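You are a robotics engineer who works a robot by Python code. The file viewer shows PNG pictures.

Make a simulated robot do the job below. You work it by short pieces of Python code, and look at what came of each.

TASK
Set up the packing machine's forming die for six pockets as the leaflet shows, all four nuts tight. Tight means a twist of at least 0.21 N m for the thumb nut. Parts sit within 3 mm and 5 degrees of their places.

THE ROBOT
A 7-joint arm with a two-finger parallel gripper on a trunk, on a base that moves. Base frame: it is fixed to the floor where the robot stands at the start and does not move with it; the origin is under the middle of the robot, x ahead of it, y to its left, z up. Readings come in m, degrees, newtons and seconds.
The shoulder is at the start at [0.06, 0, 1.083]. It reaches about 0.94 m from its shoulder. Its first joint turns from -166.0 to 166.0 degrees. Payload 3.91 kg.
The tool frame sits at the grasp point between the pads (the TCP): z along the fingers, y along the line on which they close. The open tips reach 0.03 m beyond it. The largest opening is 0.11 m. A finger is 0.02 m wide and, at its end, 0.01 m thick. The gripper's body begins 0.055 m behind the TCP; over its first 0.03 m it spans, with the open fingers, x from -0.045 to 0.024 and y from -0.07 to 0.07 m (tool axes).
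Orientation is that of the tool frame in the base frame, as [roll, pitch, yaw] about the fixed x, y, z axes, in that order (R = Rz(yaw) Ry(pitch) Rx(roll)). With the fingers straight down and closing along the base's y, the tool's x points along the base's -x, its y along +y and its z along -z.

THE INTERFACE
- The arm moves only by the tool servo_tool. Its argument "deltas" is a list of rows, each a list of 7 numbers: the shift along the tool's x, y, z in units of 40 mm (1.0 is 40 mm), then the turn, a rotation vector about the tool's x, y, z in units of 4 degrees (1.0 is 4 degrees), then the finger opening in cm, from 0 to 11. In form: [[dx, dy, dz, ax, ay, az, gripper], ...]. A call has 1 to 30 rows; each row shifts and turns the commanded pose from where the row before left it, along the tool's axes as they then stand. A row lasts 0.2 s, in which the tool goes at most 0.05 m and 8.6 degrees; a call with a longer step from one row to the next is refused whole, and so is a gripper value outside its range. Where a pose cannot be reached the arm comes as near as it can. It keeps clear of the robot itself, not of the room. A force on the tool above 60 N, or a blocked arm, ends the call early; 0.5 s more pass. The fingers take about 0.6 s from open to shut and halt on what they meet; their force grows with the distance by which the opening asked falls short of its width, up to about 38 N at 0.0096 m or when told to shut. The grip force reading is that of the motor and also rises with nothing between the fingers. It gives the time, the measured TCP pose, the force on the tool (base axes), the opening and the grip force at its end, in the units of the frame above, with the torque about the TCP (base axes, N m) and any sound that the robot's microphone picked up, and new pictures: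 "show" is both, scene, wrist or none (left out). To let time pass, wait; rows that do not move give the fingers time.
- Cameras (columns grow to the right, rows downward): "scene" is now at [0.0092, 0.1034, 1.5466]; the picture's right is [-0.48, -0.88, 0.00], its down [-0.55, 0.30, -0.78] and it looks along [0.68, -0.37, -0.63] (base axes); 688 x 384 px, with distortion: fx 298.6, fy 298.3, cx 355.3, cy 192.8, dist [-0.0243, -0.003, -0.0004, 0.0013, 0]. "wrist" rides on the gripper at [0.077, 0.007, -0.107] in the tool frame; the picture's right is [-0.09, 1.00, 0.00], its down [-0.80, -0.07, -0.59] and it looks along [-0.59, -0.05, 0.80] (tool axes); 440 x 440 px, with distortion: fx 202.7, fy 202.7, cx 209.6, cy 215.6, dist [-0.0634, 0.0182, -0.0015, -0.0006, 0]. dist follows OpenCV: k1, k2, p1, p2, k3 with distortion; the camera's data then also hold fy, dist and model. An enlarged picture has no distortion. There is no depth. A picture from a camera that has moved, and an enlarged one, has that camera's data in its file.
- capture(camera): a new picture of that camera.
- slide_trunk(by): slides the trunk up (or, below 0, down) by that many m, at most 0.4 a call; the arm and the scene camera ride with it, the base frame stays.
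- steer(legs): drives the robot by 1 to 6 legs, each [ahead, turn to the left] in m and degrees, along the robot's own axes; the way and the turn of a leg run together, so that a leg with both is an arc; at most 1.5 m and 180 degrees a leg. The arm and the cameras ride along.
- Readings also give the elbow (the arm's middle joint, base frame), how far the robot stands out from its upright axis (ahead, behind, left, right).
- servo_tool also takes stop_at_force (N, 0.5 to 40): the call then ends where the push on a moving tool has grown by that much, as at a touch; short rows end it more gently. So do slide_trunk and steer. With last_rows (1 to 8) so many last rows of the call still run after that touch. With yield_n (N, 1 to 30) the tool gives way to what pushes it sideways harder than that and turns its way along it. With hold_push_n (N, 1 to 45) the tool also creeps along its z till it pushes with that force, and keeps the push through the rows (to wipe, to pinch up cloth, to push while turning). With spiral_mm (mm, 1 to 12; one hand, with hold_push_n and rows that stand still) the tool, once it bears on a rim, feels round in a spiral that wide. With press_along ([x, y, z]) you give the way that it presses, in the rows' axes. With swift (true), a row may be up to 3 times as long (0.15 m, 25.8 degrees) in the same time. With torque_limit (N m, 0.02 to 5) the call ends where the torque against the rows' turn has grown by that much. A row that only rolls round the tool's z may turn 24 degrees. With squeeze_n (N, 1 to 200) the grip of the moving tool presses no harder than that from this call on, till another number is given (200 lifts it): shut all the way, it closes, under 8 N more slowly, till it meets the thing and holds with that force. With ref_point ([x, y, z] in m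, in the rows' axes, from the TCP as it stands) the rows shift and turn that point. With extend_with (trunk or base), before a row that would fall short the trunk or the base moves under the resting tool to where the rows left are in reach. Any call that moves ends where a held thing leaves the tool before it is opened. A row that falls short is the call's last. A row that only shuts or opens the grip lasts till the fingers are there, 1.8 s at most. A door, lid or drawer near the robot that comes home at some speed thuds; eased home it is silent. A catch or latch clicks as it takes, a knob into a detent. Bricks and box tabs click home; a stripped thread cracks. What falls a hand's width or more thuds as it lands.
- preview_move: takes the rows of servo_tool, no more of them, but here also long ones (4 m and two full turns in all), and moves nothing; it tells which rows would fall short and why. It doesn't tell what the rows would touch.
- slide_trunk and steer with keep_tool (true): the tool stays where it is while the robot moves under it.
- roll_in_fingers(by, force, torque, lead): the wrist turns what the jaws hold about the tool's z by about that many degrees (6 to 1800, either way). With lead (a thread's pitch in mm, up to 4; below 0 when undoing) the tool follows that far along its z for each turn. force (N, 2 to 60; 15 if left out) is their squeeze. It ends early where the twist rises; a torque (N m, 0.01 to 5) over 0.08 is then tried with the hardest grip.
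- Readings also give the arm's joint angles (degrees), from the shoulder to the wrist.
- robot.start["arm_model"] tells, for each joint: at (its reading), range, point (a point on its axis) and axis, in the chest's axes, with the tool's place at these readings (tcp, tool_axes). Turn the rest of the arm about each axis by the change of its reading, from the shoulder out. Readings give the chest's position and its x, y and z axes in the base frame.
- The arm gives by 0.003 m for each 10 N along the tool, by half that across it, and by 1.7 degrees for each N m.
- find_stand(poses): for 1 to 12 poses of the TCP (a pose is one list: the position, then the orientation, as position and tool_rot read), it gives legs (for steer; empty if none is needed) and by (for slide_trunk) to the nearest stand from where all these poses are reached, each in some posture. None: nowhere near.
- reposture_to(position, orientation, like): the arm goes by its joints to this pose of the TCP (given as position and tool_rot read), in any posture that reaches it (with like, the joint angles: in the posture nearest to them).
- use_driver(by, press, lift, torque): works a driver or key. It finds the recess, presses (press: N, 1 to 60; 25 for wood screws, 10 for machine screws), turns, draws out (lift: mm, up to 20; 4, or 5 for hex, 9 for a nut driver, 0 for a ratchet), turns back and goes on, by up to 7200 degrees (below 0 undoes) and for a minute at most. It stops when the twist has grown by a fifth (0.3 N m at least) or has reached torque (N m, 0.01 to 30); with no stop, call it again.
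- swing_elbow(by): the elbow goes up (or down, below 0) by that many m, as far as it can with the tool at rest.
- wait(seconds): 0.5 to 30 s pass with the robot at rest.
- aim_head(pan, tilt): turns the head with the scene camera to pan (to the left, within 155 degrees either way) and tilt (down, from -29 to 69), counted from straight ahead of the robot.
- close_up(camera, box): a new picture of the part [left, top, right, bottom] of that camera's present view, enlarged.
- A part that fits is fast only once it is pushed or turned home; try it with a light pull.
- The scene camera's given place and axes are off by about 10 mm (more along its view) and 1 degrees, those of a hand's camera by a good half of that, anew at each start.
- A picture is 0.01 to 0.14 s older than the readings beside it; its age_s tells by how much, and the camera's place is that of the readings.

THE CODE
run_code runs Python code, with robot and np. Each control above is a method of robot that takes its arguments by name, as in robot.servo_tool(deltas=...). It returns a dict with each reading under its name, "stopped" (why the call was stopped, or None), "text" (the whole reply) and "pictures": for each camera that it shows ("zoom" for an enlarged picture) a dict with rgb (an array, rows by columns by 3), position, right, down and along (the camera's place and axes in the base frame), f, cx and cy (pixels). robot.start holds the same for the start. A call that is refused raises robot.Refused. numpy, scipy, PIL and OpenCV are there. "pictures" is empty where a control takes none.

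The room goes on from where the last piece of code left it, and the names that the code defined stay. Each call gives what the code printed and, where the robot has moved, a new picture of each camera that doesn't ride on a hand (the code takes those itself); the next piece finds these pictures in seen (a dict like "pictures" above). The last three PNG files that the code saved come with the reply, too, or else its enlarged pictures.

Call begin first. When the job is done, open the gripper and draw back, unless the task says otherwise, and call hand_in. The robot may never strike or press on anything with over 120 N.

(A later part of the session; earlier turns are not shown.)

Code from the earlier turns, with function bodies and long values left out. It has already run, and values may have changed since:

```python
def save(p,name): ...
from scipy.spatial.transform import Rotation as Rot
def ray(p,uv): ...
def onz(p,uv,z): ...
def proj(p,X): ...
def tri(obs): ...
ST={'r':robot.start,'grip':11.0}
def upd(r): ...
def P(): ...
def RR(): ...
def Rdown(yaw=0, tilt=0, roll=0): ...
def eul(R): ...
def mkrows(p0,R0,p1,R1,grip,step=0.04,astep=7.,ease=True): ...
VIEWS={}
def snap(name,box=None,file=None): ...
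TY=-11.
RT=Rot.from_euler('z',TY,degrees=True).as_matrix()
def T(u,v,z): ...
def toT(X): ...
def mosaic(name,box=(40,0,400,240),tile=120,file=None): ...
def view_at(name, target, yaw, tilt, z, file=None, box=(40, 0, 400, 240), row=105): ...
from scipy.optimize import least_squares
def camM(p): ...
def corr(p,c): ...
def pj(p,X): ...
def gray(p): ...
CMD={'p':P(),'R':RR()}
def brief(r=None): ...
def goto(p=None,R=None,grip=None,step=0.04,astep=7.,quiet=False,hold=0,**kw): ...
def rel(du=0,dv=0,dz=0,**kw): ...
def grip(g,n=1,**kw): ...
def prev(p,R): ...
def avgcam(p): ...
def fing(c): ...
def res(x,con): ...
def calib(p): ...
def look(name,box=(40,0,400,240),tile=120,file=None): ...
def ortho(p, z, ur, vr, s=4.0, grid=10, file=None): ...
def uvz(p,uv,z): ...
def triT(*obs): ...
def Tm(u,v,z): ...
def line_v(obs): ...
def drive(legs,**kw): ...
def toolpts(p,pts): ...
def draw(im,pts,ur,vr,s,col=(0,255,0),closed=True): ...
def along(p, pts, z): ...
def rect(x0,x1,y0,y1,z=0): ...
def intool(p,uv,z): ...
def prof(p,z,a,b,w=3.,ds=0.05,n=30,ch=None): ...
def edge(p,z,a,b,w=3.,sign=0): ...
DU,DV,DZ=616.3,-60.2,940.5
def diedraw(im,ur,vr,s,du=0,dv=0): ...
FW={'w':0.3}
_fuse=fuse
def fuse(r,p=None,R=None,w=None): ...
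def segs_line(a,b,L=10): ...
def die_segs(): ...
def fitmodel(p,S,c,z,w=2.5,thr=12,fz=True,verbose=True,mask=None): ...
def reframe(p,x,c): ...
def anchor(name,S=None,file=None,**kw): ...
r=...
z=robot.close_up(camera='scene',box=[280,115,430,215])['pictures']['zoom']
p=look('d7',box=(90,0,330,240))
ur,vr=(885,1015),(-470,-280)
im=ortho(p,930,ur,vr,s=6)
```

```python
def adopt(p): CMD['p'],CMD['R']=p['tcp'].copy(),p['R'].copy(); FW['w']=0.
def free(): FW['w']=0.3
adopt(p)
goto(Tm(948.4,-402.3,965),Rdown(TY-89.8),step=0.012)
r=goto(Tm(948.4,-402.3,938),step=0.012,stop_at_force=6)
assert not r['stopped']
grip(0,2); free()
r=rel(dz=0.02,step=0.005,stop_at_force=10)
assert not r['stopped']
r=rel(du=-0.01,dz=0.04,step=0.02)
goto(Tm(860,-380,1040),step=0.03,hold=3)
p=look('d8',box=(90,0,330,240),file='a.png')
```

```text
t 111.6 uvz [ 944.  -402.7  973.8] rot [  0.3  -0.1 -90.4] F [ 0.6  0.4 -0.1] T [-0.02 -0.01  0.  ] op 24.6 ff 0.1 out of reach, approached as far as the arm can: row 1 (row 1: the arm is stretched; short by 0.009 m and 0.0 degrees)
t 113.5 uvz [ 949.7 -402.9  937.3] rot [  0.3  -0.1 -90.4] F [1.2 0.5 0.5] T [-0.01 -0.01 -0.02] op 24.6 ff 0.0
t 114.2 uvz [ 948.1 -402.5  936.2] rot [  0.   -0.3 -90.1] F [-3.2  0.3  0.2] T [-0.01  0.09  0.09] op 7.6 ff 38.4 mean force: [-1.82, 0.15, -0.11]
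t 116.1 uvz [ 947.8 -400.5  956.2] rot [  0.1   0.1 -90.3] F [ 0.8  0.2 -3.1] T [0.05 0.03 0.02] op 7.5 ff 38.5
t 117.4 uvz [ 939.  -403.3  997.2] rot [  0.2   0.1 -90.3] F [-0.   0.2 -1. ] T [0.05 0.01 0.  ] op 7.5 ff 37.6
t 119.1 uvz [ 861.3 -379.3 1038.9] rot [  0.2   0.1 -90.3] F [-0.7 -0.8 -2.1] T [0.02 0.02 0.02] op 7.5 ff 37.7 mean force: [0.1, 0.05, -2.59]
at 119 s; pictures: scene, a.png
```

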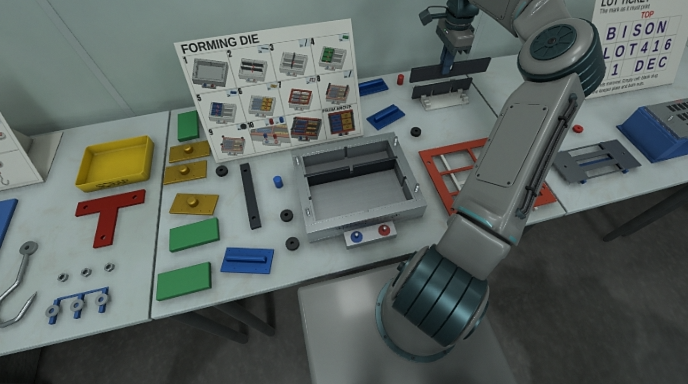

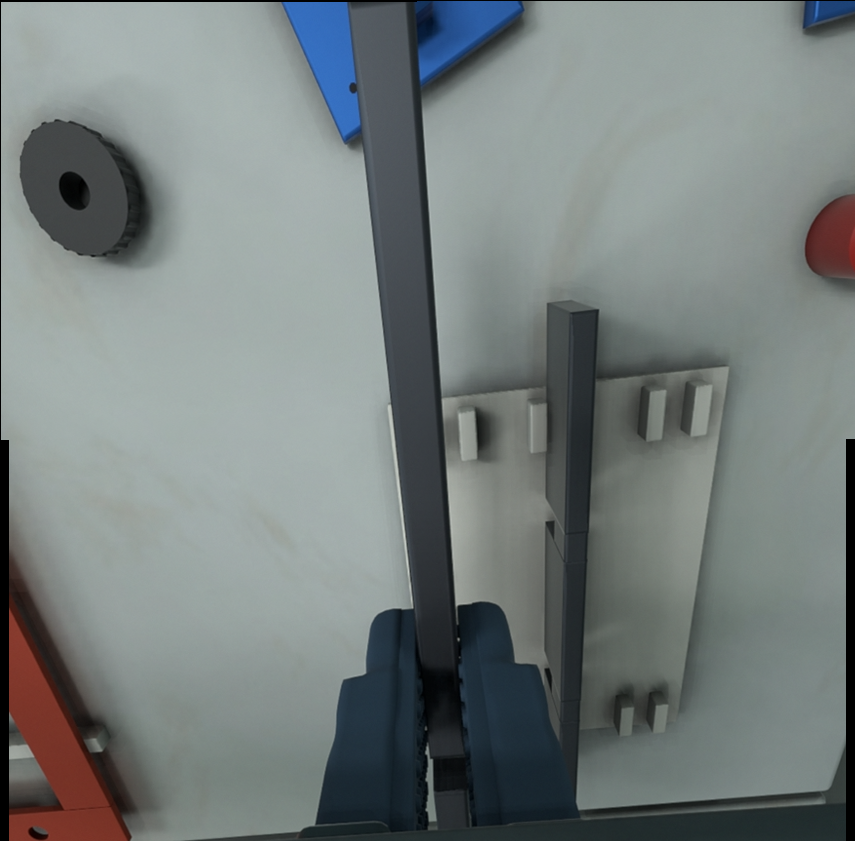

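```python
print(intool(p,[(433,758),(466,756),(400,450),(443,450)],6.5))
goto(Tm(583.1,-39,1040),Rdown(TY-90),step=0.03)
goto(Tm(583.1,-39,997),step=0.015)
q=anchor('d9')
goto(Tm(583.1,-39,993),Rdown(TY-90),step=0.004)
q=anchor('d9',file='a.png')
```

```text
[[-16.59  -3.21   6.5 ]
 [-16.7    4.04   6.5 ]
 [ 46.96  -3.3    6.5 ]
 [ 46.33   3.67   6.5 ]]
t 122.7 uvz [ 581.3  -41.4 1039.4] rot [ -0.2   0.  -89.9] F [ 0.2  0.2 -3. ] T [ 0.01 -0.05  0.01] op 7.5 ff 38.2
t 123.9 uvz [584.5 -38.8 997.1] rot [ -0.1   0.1 -89.8] F [-0.1  1.3 -2.1] T [0.06 0.01 0.01] op 7.5 ff 38.2
fit du,dv -0.28 -0.29 yaw 0.21 dz 0.37; inliers 42/44 (u 24, v 18) rms 0.08
tool in die frame [584.71 -38.6  996.41] [ -0.15   0.03 -90.06]
t 124.4 uvz [581.1 -39.4 993.1] rot [ -0.1   0.1 -89.8] F [-0.5 -0.2 -2.5] T [ 0.07 -0.04  0.  ] op 7.5 ff 38.0
fit du,dv -0.98 -0.11 yaw 0.13 dz 0.24; inliers 41/43 (u 23, v 18) rms 0.08
tool in die frame [583.41 -38.99 992.79] [ -0.1   -0.   -89.98]
at 124 s; pictures: scene, a.png
```

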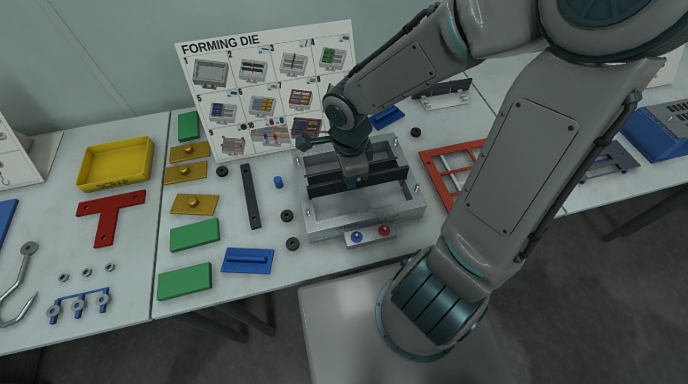

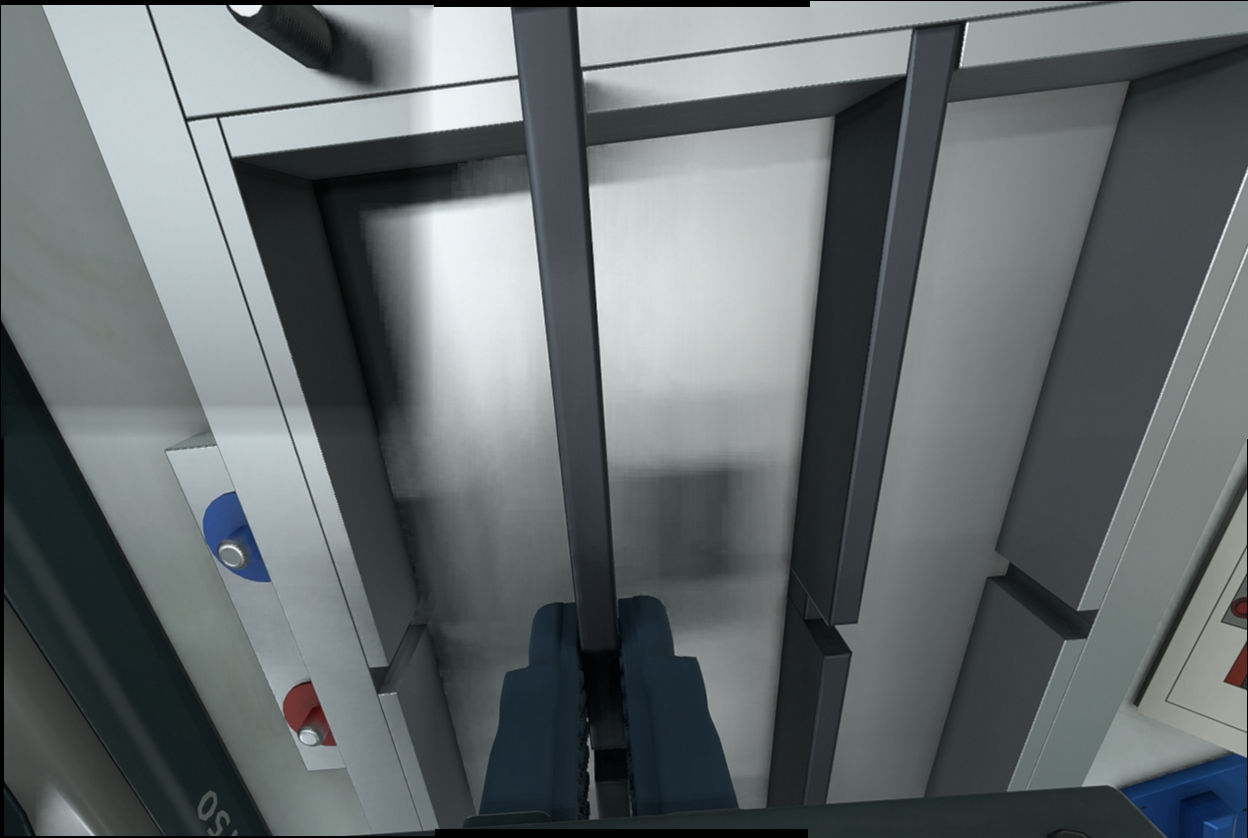

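```python
r=goto(Tm(583.1,-39,980),step=0.002,stop_at_force=4)
assert not r['stopped']
r=goto(Tm(583.1,-39,953),step=0.003,stop_at_force=6)
assert not r['stopped']
q=anchor('d10')
r=goto(Tm(583.1,-39,950),Rdown(TY-90),step=0.003,stop_at_force=6)
q=anchor('d10',file='a.png')
```

```text
t 126.6 uvz [582.3 -40.9 982.8] rot [ -0.1  -0.  -89.7] F [ 0.3 -0.6 -2.6] T [ 0.02 -0.07  0.08] op 7.5 ff 37.8 stopped in row 8: the force on the tool changed by as much as was asked; the commanded pose now lies on the row's line, as far along as the tool got
Traceback (most recent call last):
  File "code35", line 3, in <module>
    assert not r['stopped']
           ^^^^^^^^^^^^^^^^
AssertionError
at 127 s; pictures: scene
```

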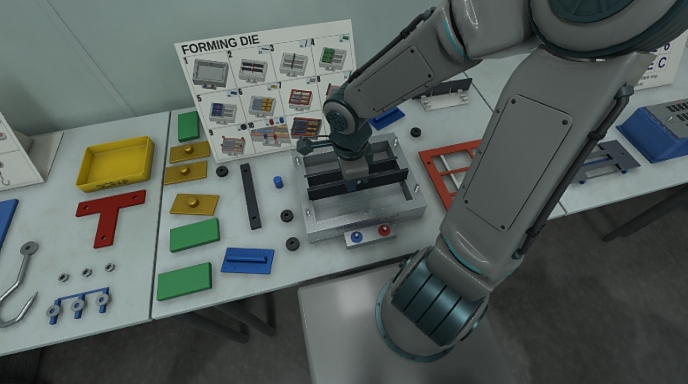

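```python
q=anchor('d10',file='b.png')
z=robot.close_up(camera='scene',box=[290,135,430,215])['pictures']['zoom']; save(z,'a.png')
```

```text
fit du,dv -0.54 -0.80 yaw 0.26 dz -0.24; inliers 35/37 (u 18, v 17) rms 0.06
tool in die frame [583.39 -39.17 983.01] [ -0.14  -0.03 -89.95]
at 127 s; pictures: b.png, a.png
```

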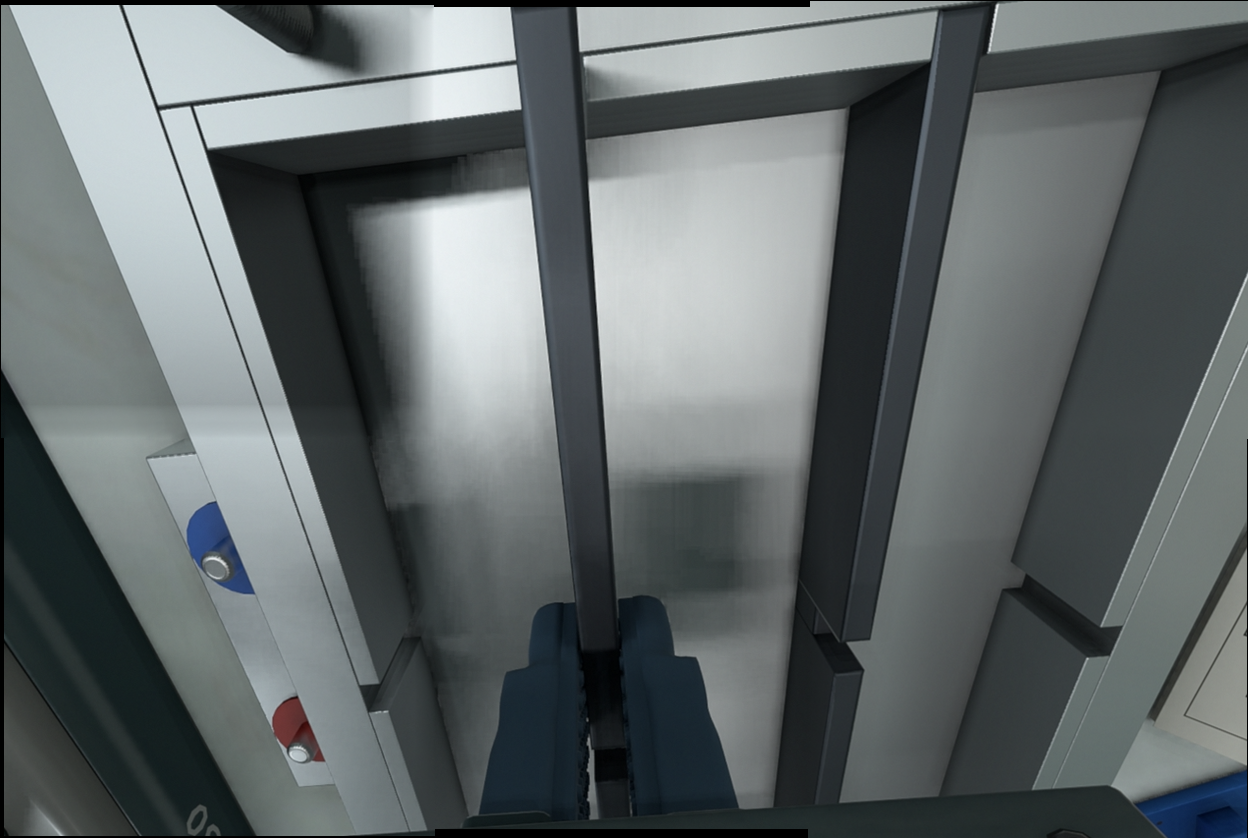

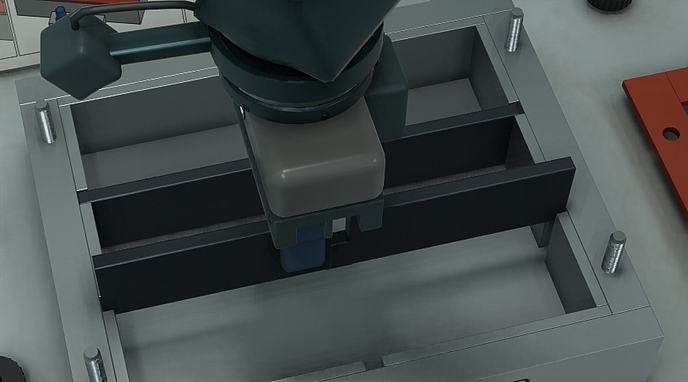

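```python
r=goto(Tm(583.4,-39,953),Rdown(TY-89.9),step=0.003,stop_at_force=8)
assert not r['stopped']
q=anchor('d10')
r=goto(Tm(583.3,-39,950),step=0.003,stop_at_force=8)
q=anchor('d10')
ur,vr=(505,730),(-120,85)
im=ortho(q,939.5,ur,vr,s=5); diedraw(im,ur,vr,5); save(im,'a.png')
```

```text
t 129.2 uvz [582.7 -39.6 953.5] rot [  0.3   0.  -89.7] F [ 0.1 -0.4 -1.9] T [0.06 0.03 0.  ] op 7.5 ff 37.9
fit du,dv -0.40 -0.01 yaw 0.23 dz -0.85; inliers 22/22 (u 10, v 12) rms 0.07
tool in die frame [583.34 -39.24 953.97] [  0.21  -0.03 -90.  ]
t 130.0 uvz [582.7 -41.1 948.3] rot [  0.4  -0.  -89.7] F [ 2.1 -0.1 -2.2] T [ 0.08 -0.    0.02] op 7.5 ff 37.7
fit du,dv 0.03 -0.26 yaw 0.25 dz -0.67; inliers 20/20 (u 9, v 11) rms 0.07
tool in die frame [583.28 -39.64 950.18] [  0.35  -0.1  -90.  ]
at 130 s; pictures: scene, a.png
```

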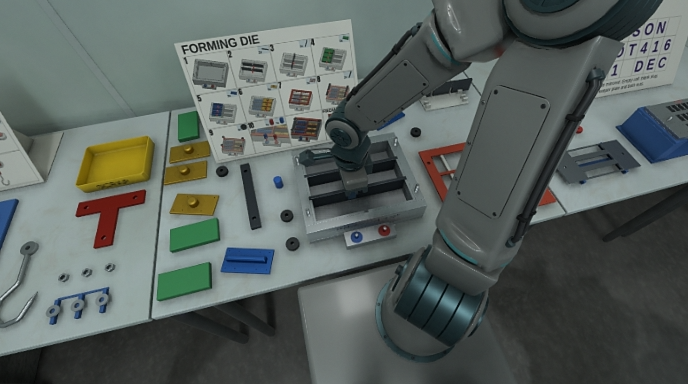

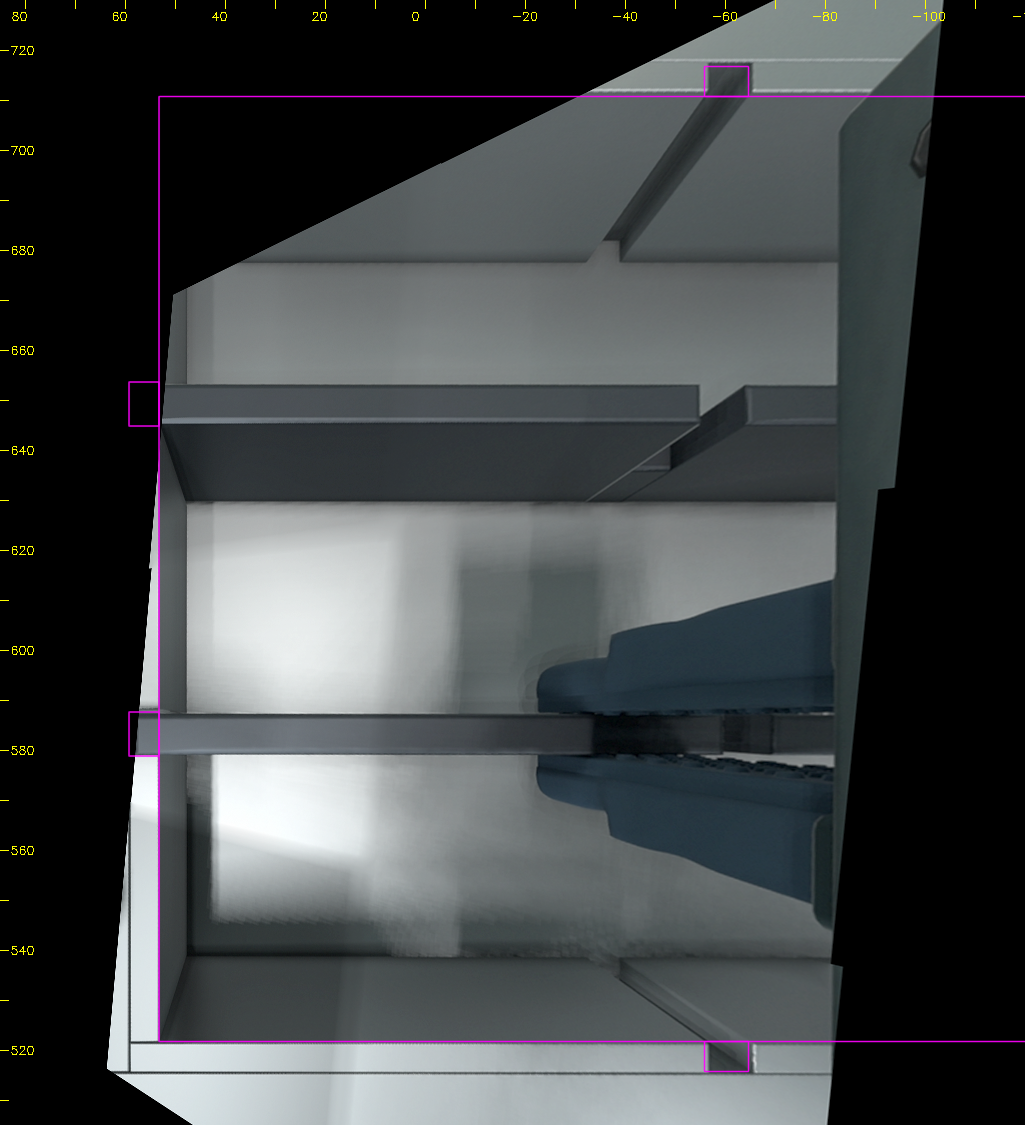

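```python
r=goto(Tm(583.3,-39.1,942),step=0.002,stop_at_force=6)
grip(2.4,2); free()
rel(dz=0.05,step=0.02)
goto(Tm(616,-125,1010),Rdown(TY-90),step=0.03)
q=anchor('d11')
ur,vr=(505,730),(-150,0)
im=ortho(q,940,ur,vr,s=5); diedraw(im,ur,vr,5); save(im,'a.png')
def notches(q):
    for u in (583.3,649.3):
        print(u,[edge(q,940,(u-2.5,v),(u+2.5,v),2.5) for v in (-55.5,-64.9)],[edge(q,940,(u+e,-45),(u+e,-25),2.) for e in (-3.7,3.7)])
notches(q)
```

```text
t 131.5 uvz [581.8 -38.9 945.2] rot [  0.3   0.  -89.7] F [ 0.2  0.1 -1.7] T [ 0.   -0.01  0.04] op 7.5 ff 37.6 stopped in row 5: the force on the tool changed by as much as was asked; the commanded pose now lies on the row's line, as far along as the tool got
t 132.2 uvz [580.6 -40.1 946. ] rot [  0.3   0.  -89.7] F [ 0.6 -0.7 -0.2] T [ 0.01  0.   -0.05] op 24.2 ff 0.1 mean force: [0.1, 0.17, -0.46]
t 133.4 uvz [581.8 -39.5 996.1] rot [  0.4  -0.1 -89.7] F [ 0.7  0.7 -0.1] T [0.01 0.02 0.  ] op 24.2 ff 0.1
t 134.9 uvz [ 617.2 -127.4 1010.9] rot [ -0.2   0.  -90. ] F [-0.3  0.  -0.1] T [-0.02  0.02  0.01] op 24.2 ff 0.0
fit du,dv 0.35 -0.68 yaw 0.19 dz -0.28; inliers 39/39 (u 21, v 18) rms 0.08
tool in die frame [ 616.7  -125.43 1011.21] [ -0.17  -0.   -90.19]
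583.3 [(np.float64(-0.6), 435.0), (np.float64(0.9), 179.0)] [(np.float64(-0.1), 553.0), (np.float64(-0.55), 119.0)]
649.3 [(np.float64(0.85), 347.0), (np.float64(2.15), 159.0)] [(np.float64(-0.3), 228.0), (np.float64(-0.2), 527.0)]
at 135 s; pictures: scene, a.png
```

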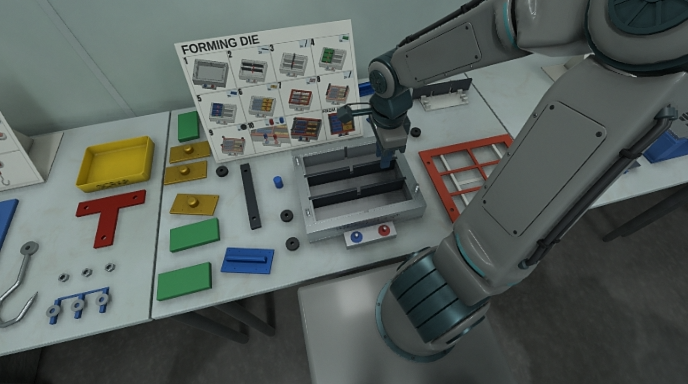

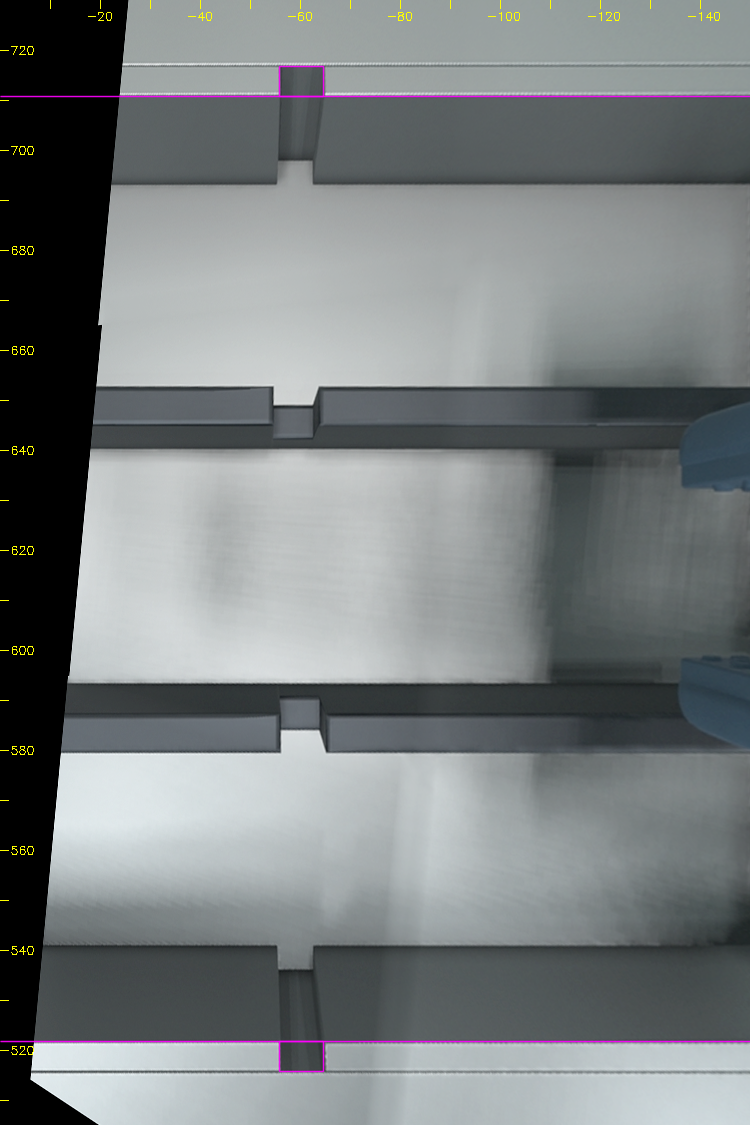

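```python
goto(Tm(649.1,-125,985),Rdown(TY-90),step=0.02)
r=goto(Tm(649.1,-125,952),step=0.01,stop_at_force=6)
assert not r['stopped']
grip(0,2)
q=anchor('d12'); notches(q)
r=rel(dv=-0.0012,step=0.001,hold=2)
q=anchor('d12'); notches(q)
im=ortho(q,940,ur,vr,s=5); diedraw(im,ur,vr,5); save(im,'a.png')
```

```text
t 136.1 uvz [ 648.2 -125.2  984.4] rot [ -0.2  -0.1 -90. ] F [ 0.1 -0.8  0. ] T [-0.02 -0.04 -0.02] op 24.2 ff 0.0
t 137.8 uvz [ 649.6 -125.   951.1] rot [ -0.2  -0.1 -90. ] F [ 0.1 -0.8  0. ] T [ 0.01 -0.03 -0.01] op 24.2 ff 0.1
t 138.6 uvz [ 649.4 -125.   951. ] rot [  0.3  -0.2 -90. ] F [ 0.1 -0.7 -0.1] T [ 0.02 -0.04  0.05] op 7.4 ff 37.9 mean force: [0.18, -0.16, -0.06]
fit du,dv 0.28 -0.33 yaw 0.19 dz 0.13; inliers 12/12 (u 10, v 2) rms 0.07
tool in die frame [ 649.02 -124.24  951.4 ] [  0.25  -0.19 -90.15]
583.3 [(np.float64(-0.4), 496.0), (np.float64(0.8), 176.0)] [(np.float64(0.0), 559.0), (np.float64(0.35), 124.0)]
649.3 [(np.float64(1.0), 114.0), (np.float64(1.2), 85.0)] [(np.float64(-0.35), 479.0), (np.float64(0.15), 209.0)]
t 139.6 uvz [ 648.7 -125.5  950.7] rot [  0.3  -0.2 -90. ] F [ 1.1  1.6 -0.7] T [-0.09  0.    0.05] op 7.4 ff 37.6 mean force: [-0.15, 0.53, 0.23]
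fit du,dv 0.11 0.03 yaw 0.14 dz -0.14; inliers 12/12 (u 10, v 2) rms 0.06
tool in die frame [ 648.88 -125.19  951.39] [  0.25  -0.21 -90.13]
583.3 [(np.float64(-0.55), 521.0), (np.float64(0.6), 192.0)] [(np.float64(0.05), 565.0), (np.float64(0.4), 128.0)]
649.3 [(np.float64(0.05), 118.0), (np.float64(0.25), 89.0)] [(np.float64(-0.5), 501.0), (np.float64(0.0), 229.0)]
at 140 s; pictures: scene, a.png
```

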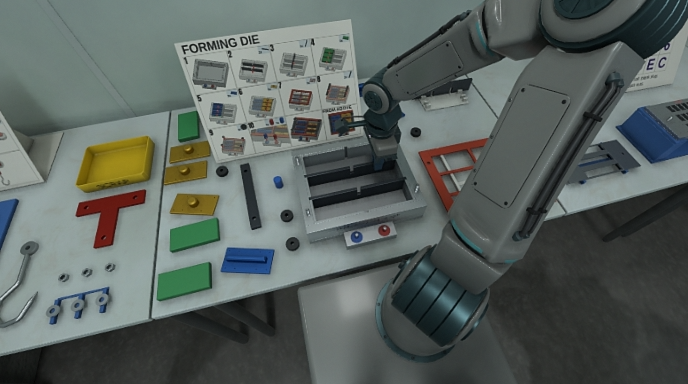

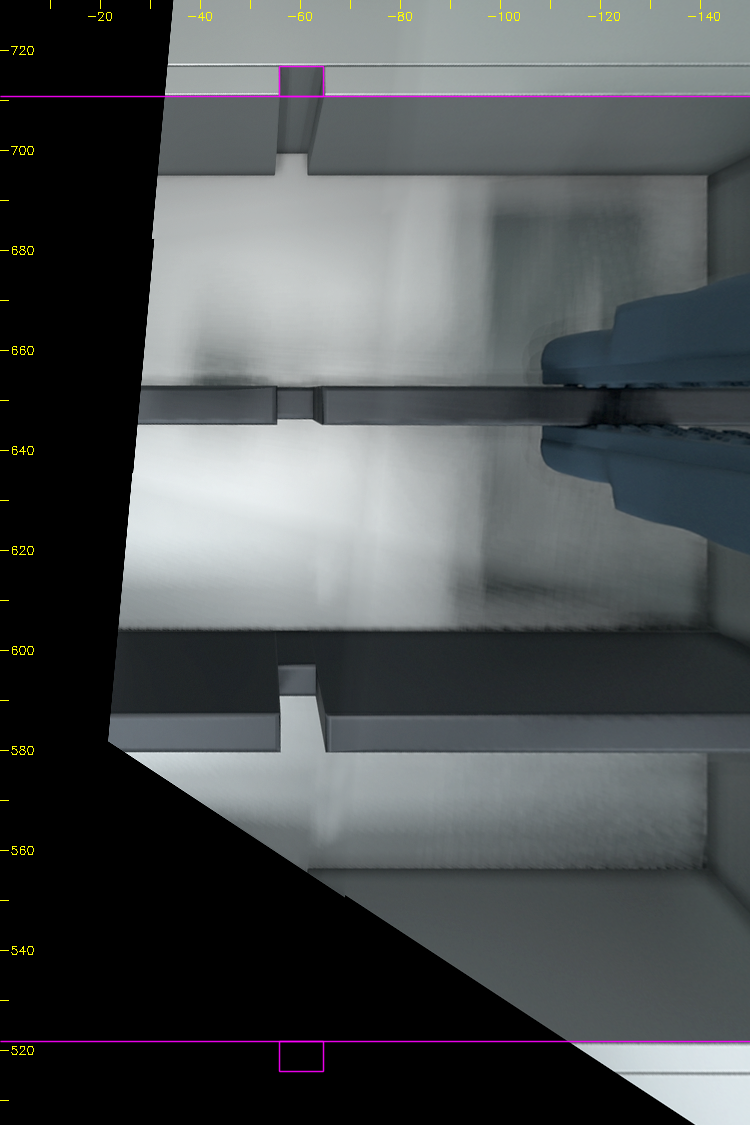

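```python
grip(2.4,2); free()
rel(dz=0.08,step=0.02)
goto(Tm(860,-400,1030),Rdown(TY-90))
goto(Tm(907.8,-414,975),Rdown(TY-90),step=0.02)
p=look('d13',box=(90,0,330,240))
ur,vr=(875,945),(-480,-300)
im=ortho(p,930,ur,vr,s=6); draw(im,along(p,rect(-108,90,-3.6,3.6),930),ur,vr,6); draw(im,along(p,rect(-10,10,-12,12),930),ur,vr,6,(255,0,0)); save(im,'a.png')
print(toT(p['tcp'])*1000)
```

```text
t 140.4 uvz [ 648.7 -125.6  950.6] rot [  0.3  -0.2 -90. ] F [-0.1  0.4  0.3] T [ 0.02  0.01 -0.01] op 24.3 ff 0.0 mean force: [0.03, 0.22, 0.1]
t 142.0 uvz [ 648.4 -127.  1031.8] rot [  0.3  -0.2 -90. ] F [0.4 0.9 0.1] T [ 0.   -0.02  0.02] op 24.3 ff 0.1
t 144.5 uvz [ 862.  -399.1 1028.5] rot [  0.    0.2 -89.9] F [-0.2 -0.7 -0.1] T [-0.02  0.01 -0.01] op 24.3 ff 0.1
t 145.8 uvz [ 909.1 -413.9  973.8] rot [  0.    0.1 -89.9] F [ 0.1  0.3 -0.1] T [ 0.05 -0.02  0.  ] op 24.3 ff 0.0
[ 909.1237 -413.7331  973.8376]
at 146 s; pictures: scene, a.png
```

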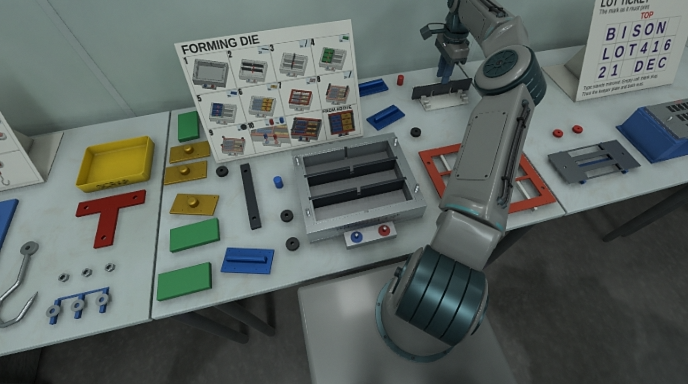

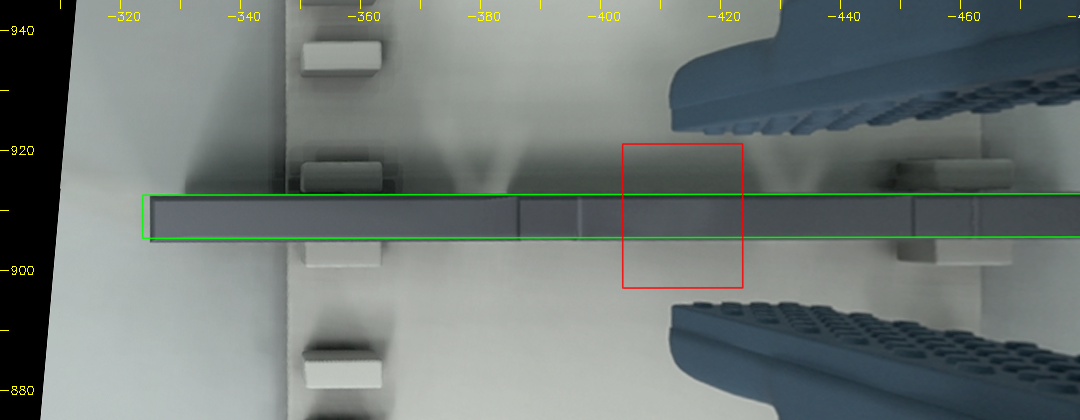

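```python
adopt(p)
r=goto(Tm(908.9,-415,938),Rdown(TY-89.9),step=0.012,stop_at_force=6)
assert not r['stopped']
grip(0,2); free()
r=rel(dz=0.02,step=0.005,stop_at_force=10)
assert not r['stopped']
r=rel(du=-0.01,dz=0.05,step=0.02)
goto(Tm(740,-330,1045),step=0.03)
goto(Tm(607,-60.3,1045),Rdown(TY),step=0.03)
goto(Tm(607,-60.3,998),Rdown(TY),step=0.015)
q=anchor('d14',file='a.png')
```

```text
t 147.8 uvz [ 909.  -415.4  938.6] rot [  0.    0.  -89.9] F [-0.4  0.6  0.1] T [0.02 0.02 0.01] op 24.3 ff 0.0
t 148.6 uvz [ 909.1 -415.5  938.5] rot [  0.1   0.  -89.9] F [-0.8 -0.3  0.3] T [ 0.02 -0.06  0.06] op 7.5 ff 38.1 mean force: [0.06, 0.11, 0.0]
t 150.1 uvz [ 907.9 -415.1  958.4] rot [ -0.    0.1 -89.9] F [-0.6  0.4 -2.7] T [0.02 0.01 0.01] op 7.5 ff 38.2
t 151.4 uvz [ 897.2 -415.9 1008.7] rot [ -0.    0.1 -89.9] F [-0.2 -0.1 -2.5] T [0.05 0.01 0.  ] op 7.5 ff 38.2
t 153.4 uvz [ 739.1 -330.6 1045. ] rot [  0.1   0.  -89.9] F [ 0.8  0.6 -1.9] T [ 0.05  0.02 -0.02] op 7.5 ff 38.1
t 156.6 uvz [ 606.   -60.6 1044.7] rot [-0.1  0.3  0.1] F [ 0.4 -0.5 -1.8] T [-0.01  0.01 -0.04] op 7.5 ff 37.7
t 157.9 uvz [606.6 -61.5 997.7] rot [-0.1  0.3 -0. ] F [-0.   0.1 -1.8] T [0.02 0.02 0.  ] op 7.5 ff 38.2
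fit du,dv -0.59 -0.88 yaw 0.22 dz -0.92; inliers 49/51 (u 22, v 27) rms 0.08
tool in die frame [606.91 -60.37 998.45] [-0.13  0.2  -0.24]
at 158 s; pictures: scene, a.png
```

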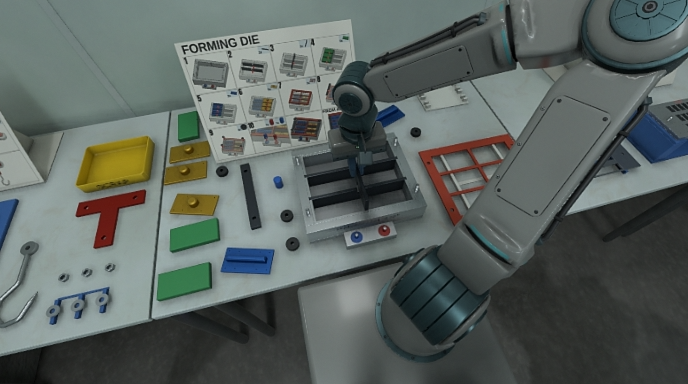

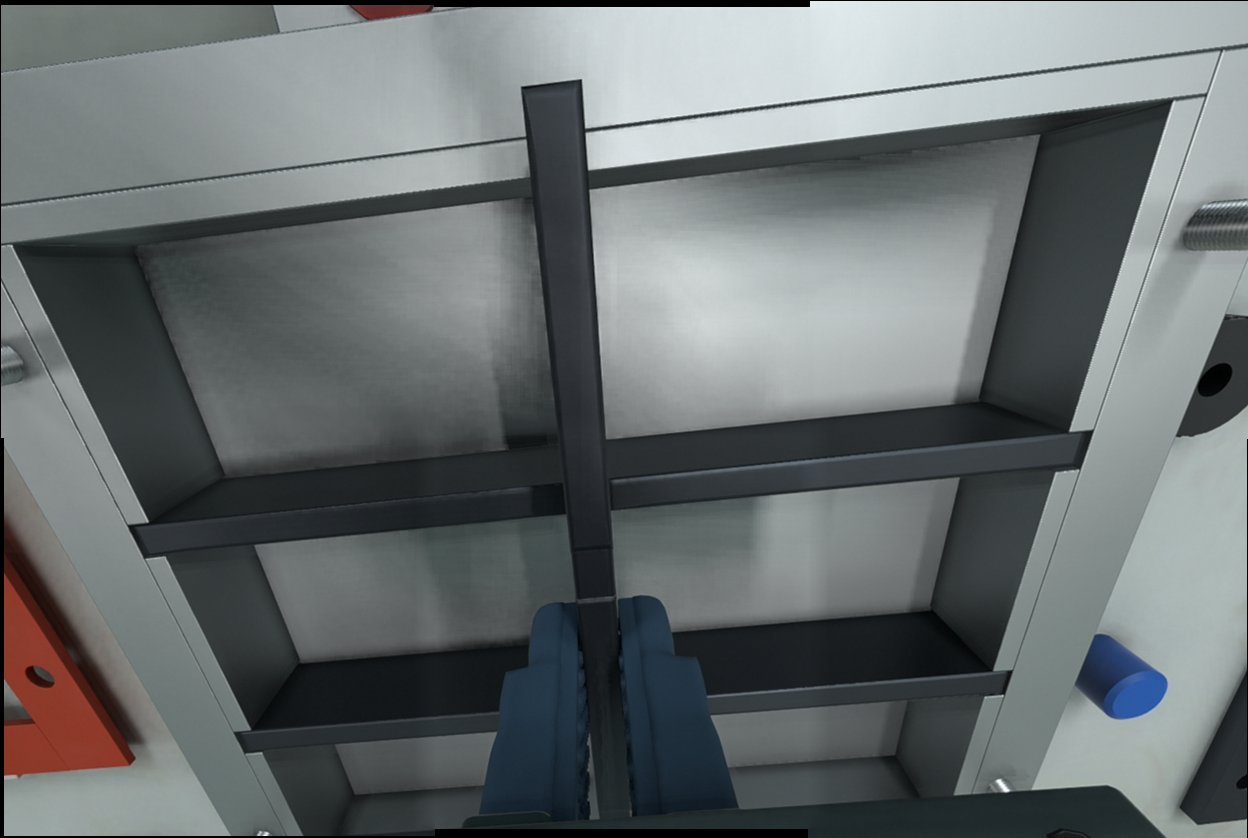

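```python
print(intool(q,[(521,87),(583,79),(573,549),(612,547),(578,600),(616,598)],8.5))
print([edge(q,939.5,(u+e,10),(u+e,40),2.) for u in (583.3,649.3) for e in (-3.7,3.7)])
print([edge(q,939.5,(u+e,-160),(u+e,-130),2.) for u in (583.3,649.3) for e in (-3.7,3.7)])
```

```text
[[90.18 -3.78  8.5 ]
 [90.2   4.26  8.5 ]
 [28.72 -3.36  8.5 ]
 [28.44  3.85  8.5 ]
 [18.52 -3.44  8.5 ]
 [18.27  3.94  8.5 ]]
[(np.float64(0.2), 165.0), (np.float64(0.55), 177.0), (np.float64(0.2), 154.0), (np.float64(0.55), 73.0)]
[(np.float64(0.35), 85.0), (np.float64(0.55), 172.0), (np.float64(0.35), 89.0), (np.float64(0.45), 82.0)]
at 158 s; pictures: none, as the robot has not moved
```

```python
goto(Tm(607.2,-60.55,994),Rdown(TY),step=0.004)
q=anchor('d15')
r=goto(Tm(607.2,-60.55,984),Rdown(TY),step=0.002,stop_at_force=5)
if not r['stopped']:
    r=goto(Tm(607.2,-60.55,973),step=0.003,stop_at_force=7)
    q=anchor('d15')
if not r['stopped']:
    r=goto(Tm(607.2,-60.55,943),Rdown(TY),step=0.003,stop_at_force=7)
z=robot.close_up(camera='scene',box=[290,135,430,215])['pictures']['zoom']; save(z,'a.png')
```

```text
t 158.8 uvz [606.2 -59.6 992.6] rot [0.2 0.  0.5] F [-0.4  0.3 -1.3] T [-0.02  0.03  0.02] op 7.5 ff 37.7
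fit du,dv -0.64 0.30 yaw 0.13 dz -0.00; inliers 46/49 (u 22, v 24) rms 0.11
tool in die frame [607.13 -60.28 993.72] [0.19 0.06 0.22]
t 160.2 uvz [606.9 -60.  985. ] rot [ 0.1 -0.2  0.3] F [-1.   3.1 -1.5] T [ 0.14  0.01 -0.04] op 7.5 ff 38.5
t 161.5 uvz [607.  -60.7 972.5] rot [-0.1 -0.2  0.2] F [ 0.2  0.1 -1.2] T [ 0.    0.03 -0.06] op 7.5 ff 38.1
fit du,dv -0.39 -0.19 yaw 0.11 dz -0.58; inliers 37/40 (u 19, v 18) rms 0.09
tool in die frame [607.72 -60.48 973.84] [-0.14 -0.21  0.08]
t 164.3 uvz [606.5 -60.3 948. ] rot [-0.1 -0.2  0.2] F [-0.   0.1 -0.8] T [ 0.05  0.04 -0.01] op 7.5 ff 38.0 stopped in row 12: the force on the tool changed by as much as was asked; the commanded pose now lies on the row's line, as far along as the tool got
at 164 s; pictures: scene, a.png
```

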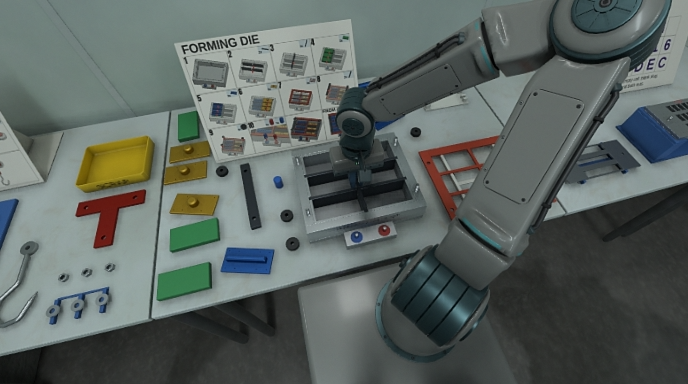

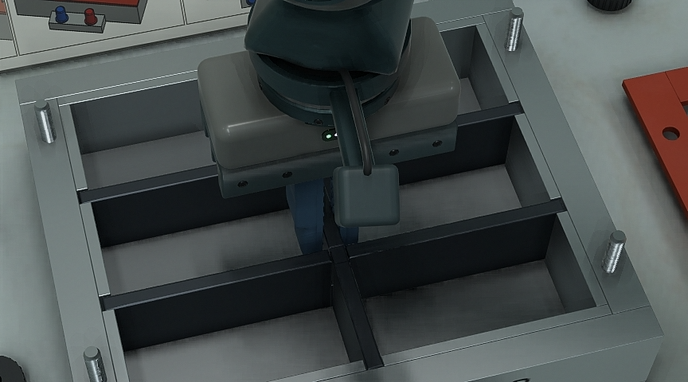

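```python
grip(2.4,2); free()
rel(dz=0.12,step=0.025)
goto(Tm(560,270,1090),Rdown(TY),grip=11)
p=look('g1',file='a.png')
goto(Tm(620,290,1070),Rdown(TY+50,0))
p=look('g2',file='b.png')
```

```text
t 165.1 uvz [605.9 -61.7 947.2] rot [-0.1 -0.2  0.2] F [ 0.3 -1.2 -0.6] T [0.02 0.04 0.  ] op 24.6 ff 0.1 mean force: [0.17, 0.3, -0.53]
t 166.7 uvz [ 607.   -62.1 1069.8] rot [-0.  -0.2  0.2] F [-0.5  0.2 -0.6] T [-0.01 -0.01  0.02] op 24.6 ff 0.1
t 170.4 uvz [ 559.7  270.2 1090.3] rot [-0.   0.3 -0.2] F [-1.7 -0.6  0.3] T [ 0.05  0.02 -0.02] op 109.5 ff 0.0
t 172.5 uvz [ 619.   289.8 1070.1] rot [ 0.3 -0.2 49.9] F [ 0.3 -1.3  0.1] T [-0.01  0.03  0.01] op 109.5 ff 0.0
at 173 s; pictures: scene, a.png, b.png
```

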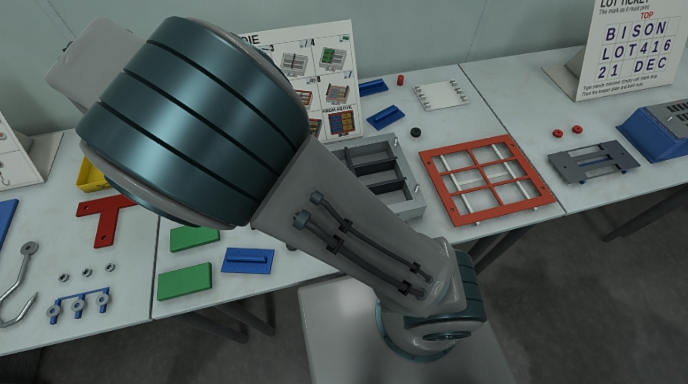

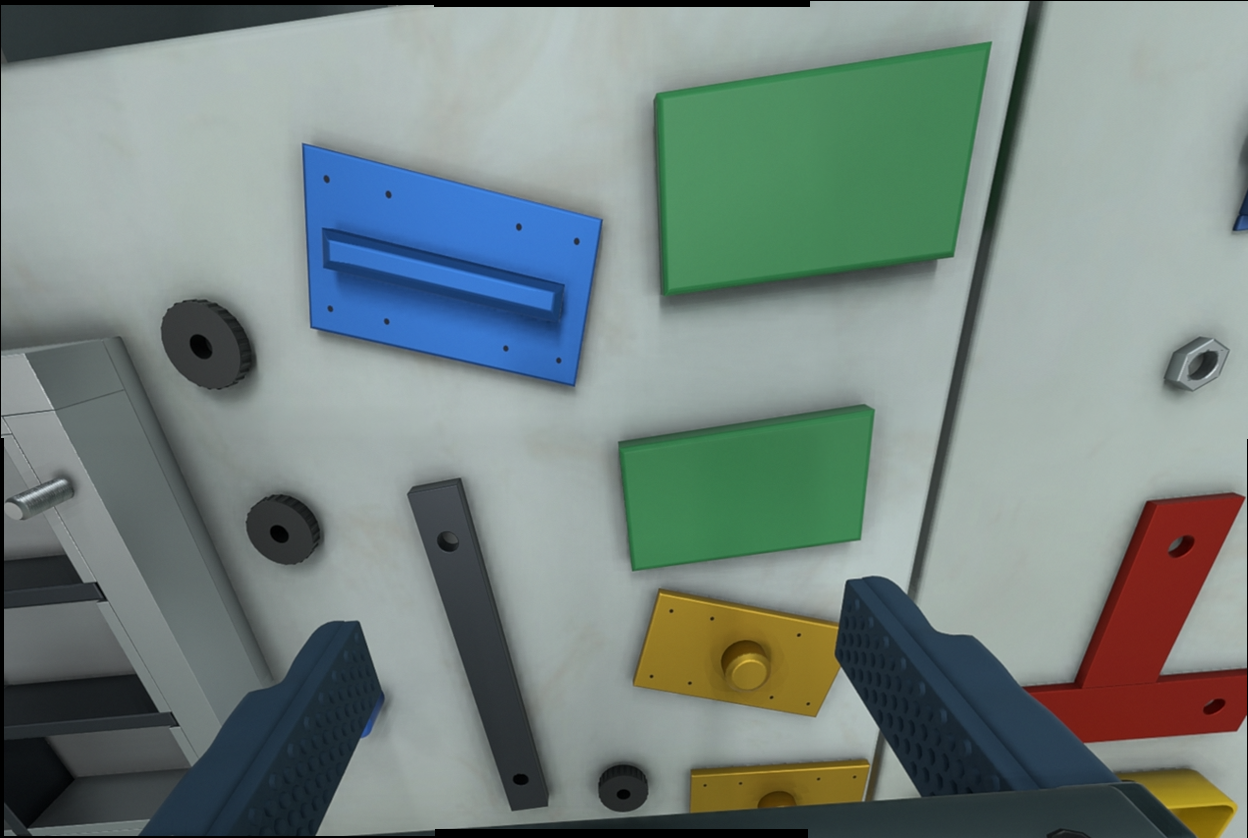

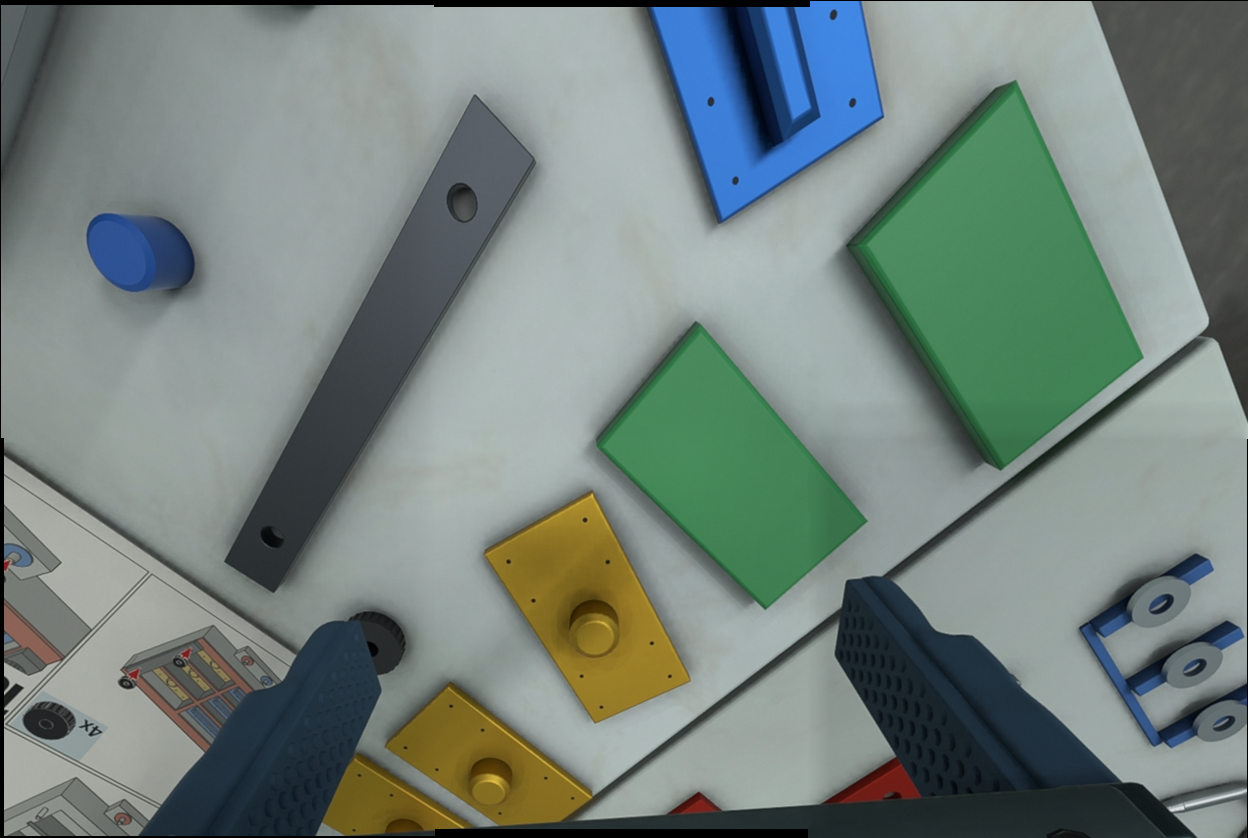

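```python
print('G1',triT(('g1',(991,42)),('g2',(1143,357))),triT(('g1',(953,257)),('g2',(1001,470))),triT(('g1',(665,296)),('g2',(858,246))),triT(('g1',(656,94)),('g2',(1017,81))))
print('G2',triT(('g1',(874,409)),('g2',(867,521))),triT(('g1',(860,540)),('g2',(765,609))),triT(('g1',(632,571)),('g2',(598,445))),triT(('g1',(619,446)),('g2',(700,325))))
print('B holes',triT(('g1',(577,241)),('g2',(852,103))),triT(('g1',(559,360)),('g2',(735,181))),triT(('g1',(506,349)),('g2',(711,101))))
print('B rib',triT(('g1',(556,294)),('g2',(811,108))),triT(('g1',(553,313)),('g2',(791,122))))
print('Gold holes',triT(('g1',(671,611)),('g2',(585,520))),triT(('g1',(652,677)),('g2',(508,562))),triT(('g1',(808,703)),('g2',(601,707))),'knob',triT(('g1',(745,671)),('g2',(594,637))))
print('bar',triT(('g1',(448,541)),('g2',(462,202))),triT(('g1',(520,779)),('g2',(272,537))))
ortho(VIEWS['g1'],899,(425,800),(90,420),s=3,file='a.png');
```

```text
G1 (array([445.9, 407.5, 899.5]), array([0.3, 0.3])) (array([501.5, 408.2, 900.7]), array([0.2, 0.2])) (array([503.6, 302.3, 900.4]), array([0.3, 0.3])) (array([448.5, 300.7, 902. ]), array([0.1, 0.1]))
G2 (array([551. , 388.4, 898.9]), array([0.1, 0.1])) (array([606.3, 390.4, 900.2]), array([0.4, 0.4])) (array([610.4, 283.9, 902.8]), array([0.3, 0.3])) (array([555.9, 281.9, 897.3]), array([0.1, 0.1]))
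B holes (array([483.9, 270.7, 893.4]), array([0.3, 0.3])) (array([521.6, 259.5, 893.4]), array([0.3, 0.3])) (array([515.6, 238.7, 895.4]), array([0.4, 0.4]))
B rib (array([498.6, 261.2, 910.8]), array([0.7, 0.7])) (array([504.3, 259.5, 910.1]), array([0.6, 0.6]))
Gold holes (array([636.9, 302.9, 894.6]), array([0.2, 0.2])) (array([675.2, 291.8, 893.9]), array([0.5, 0.5])) (array([701.9, 379. , 892. ]), array([0.2, 0.2])) knob (array([669.1, 340.2, 907. ]), array([0.9, 0.9]))
bar (array([589.8, 198.9, 897.4]), array([0.4, 0.4])) (array([737.2, 210.4, 897.4]), array([0.1, 0.1]))
at 173 s; pictures: a.png
```

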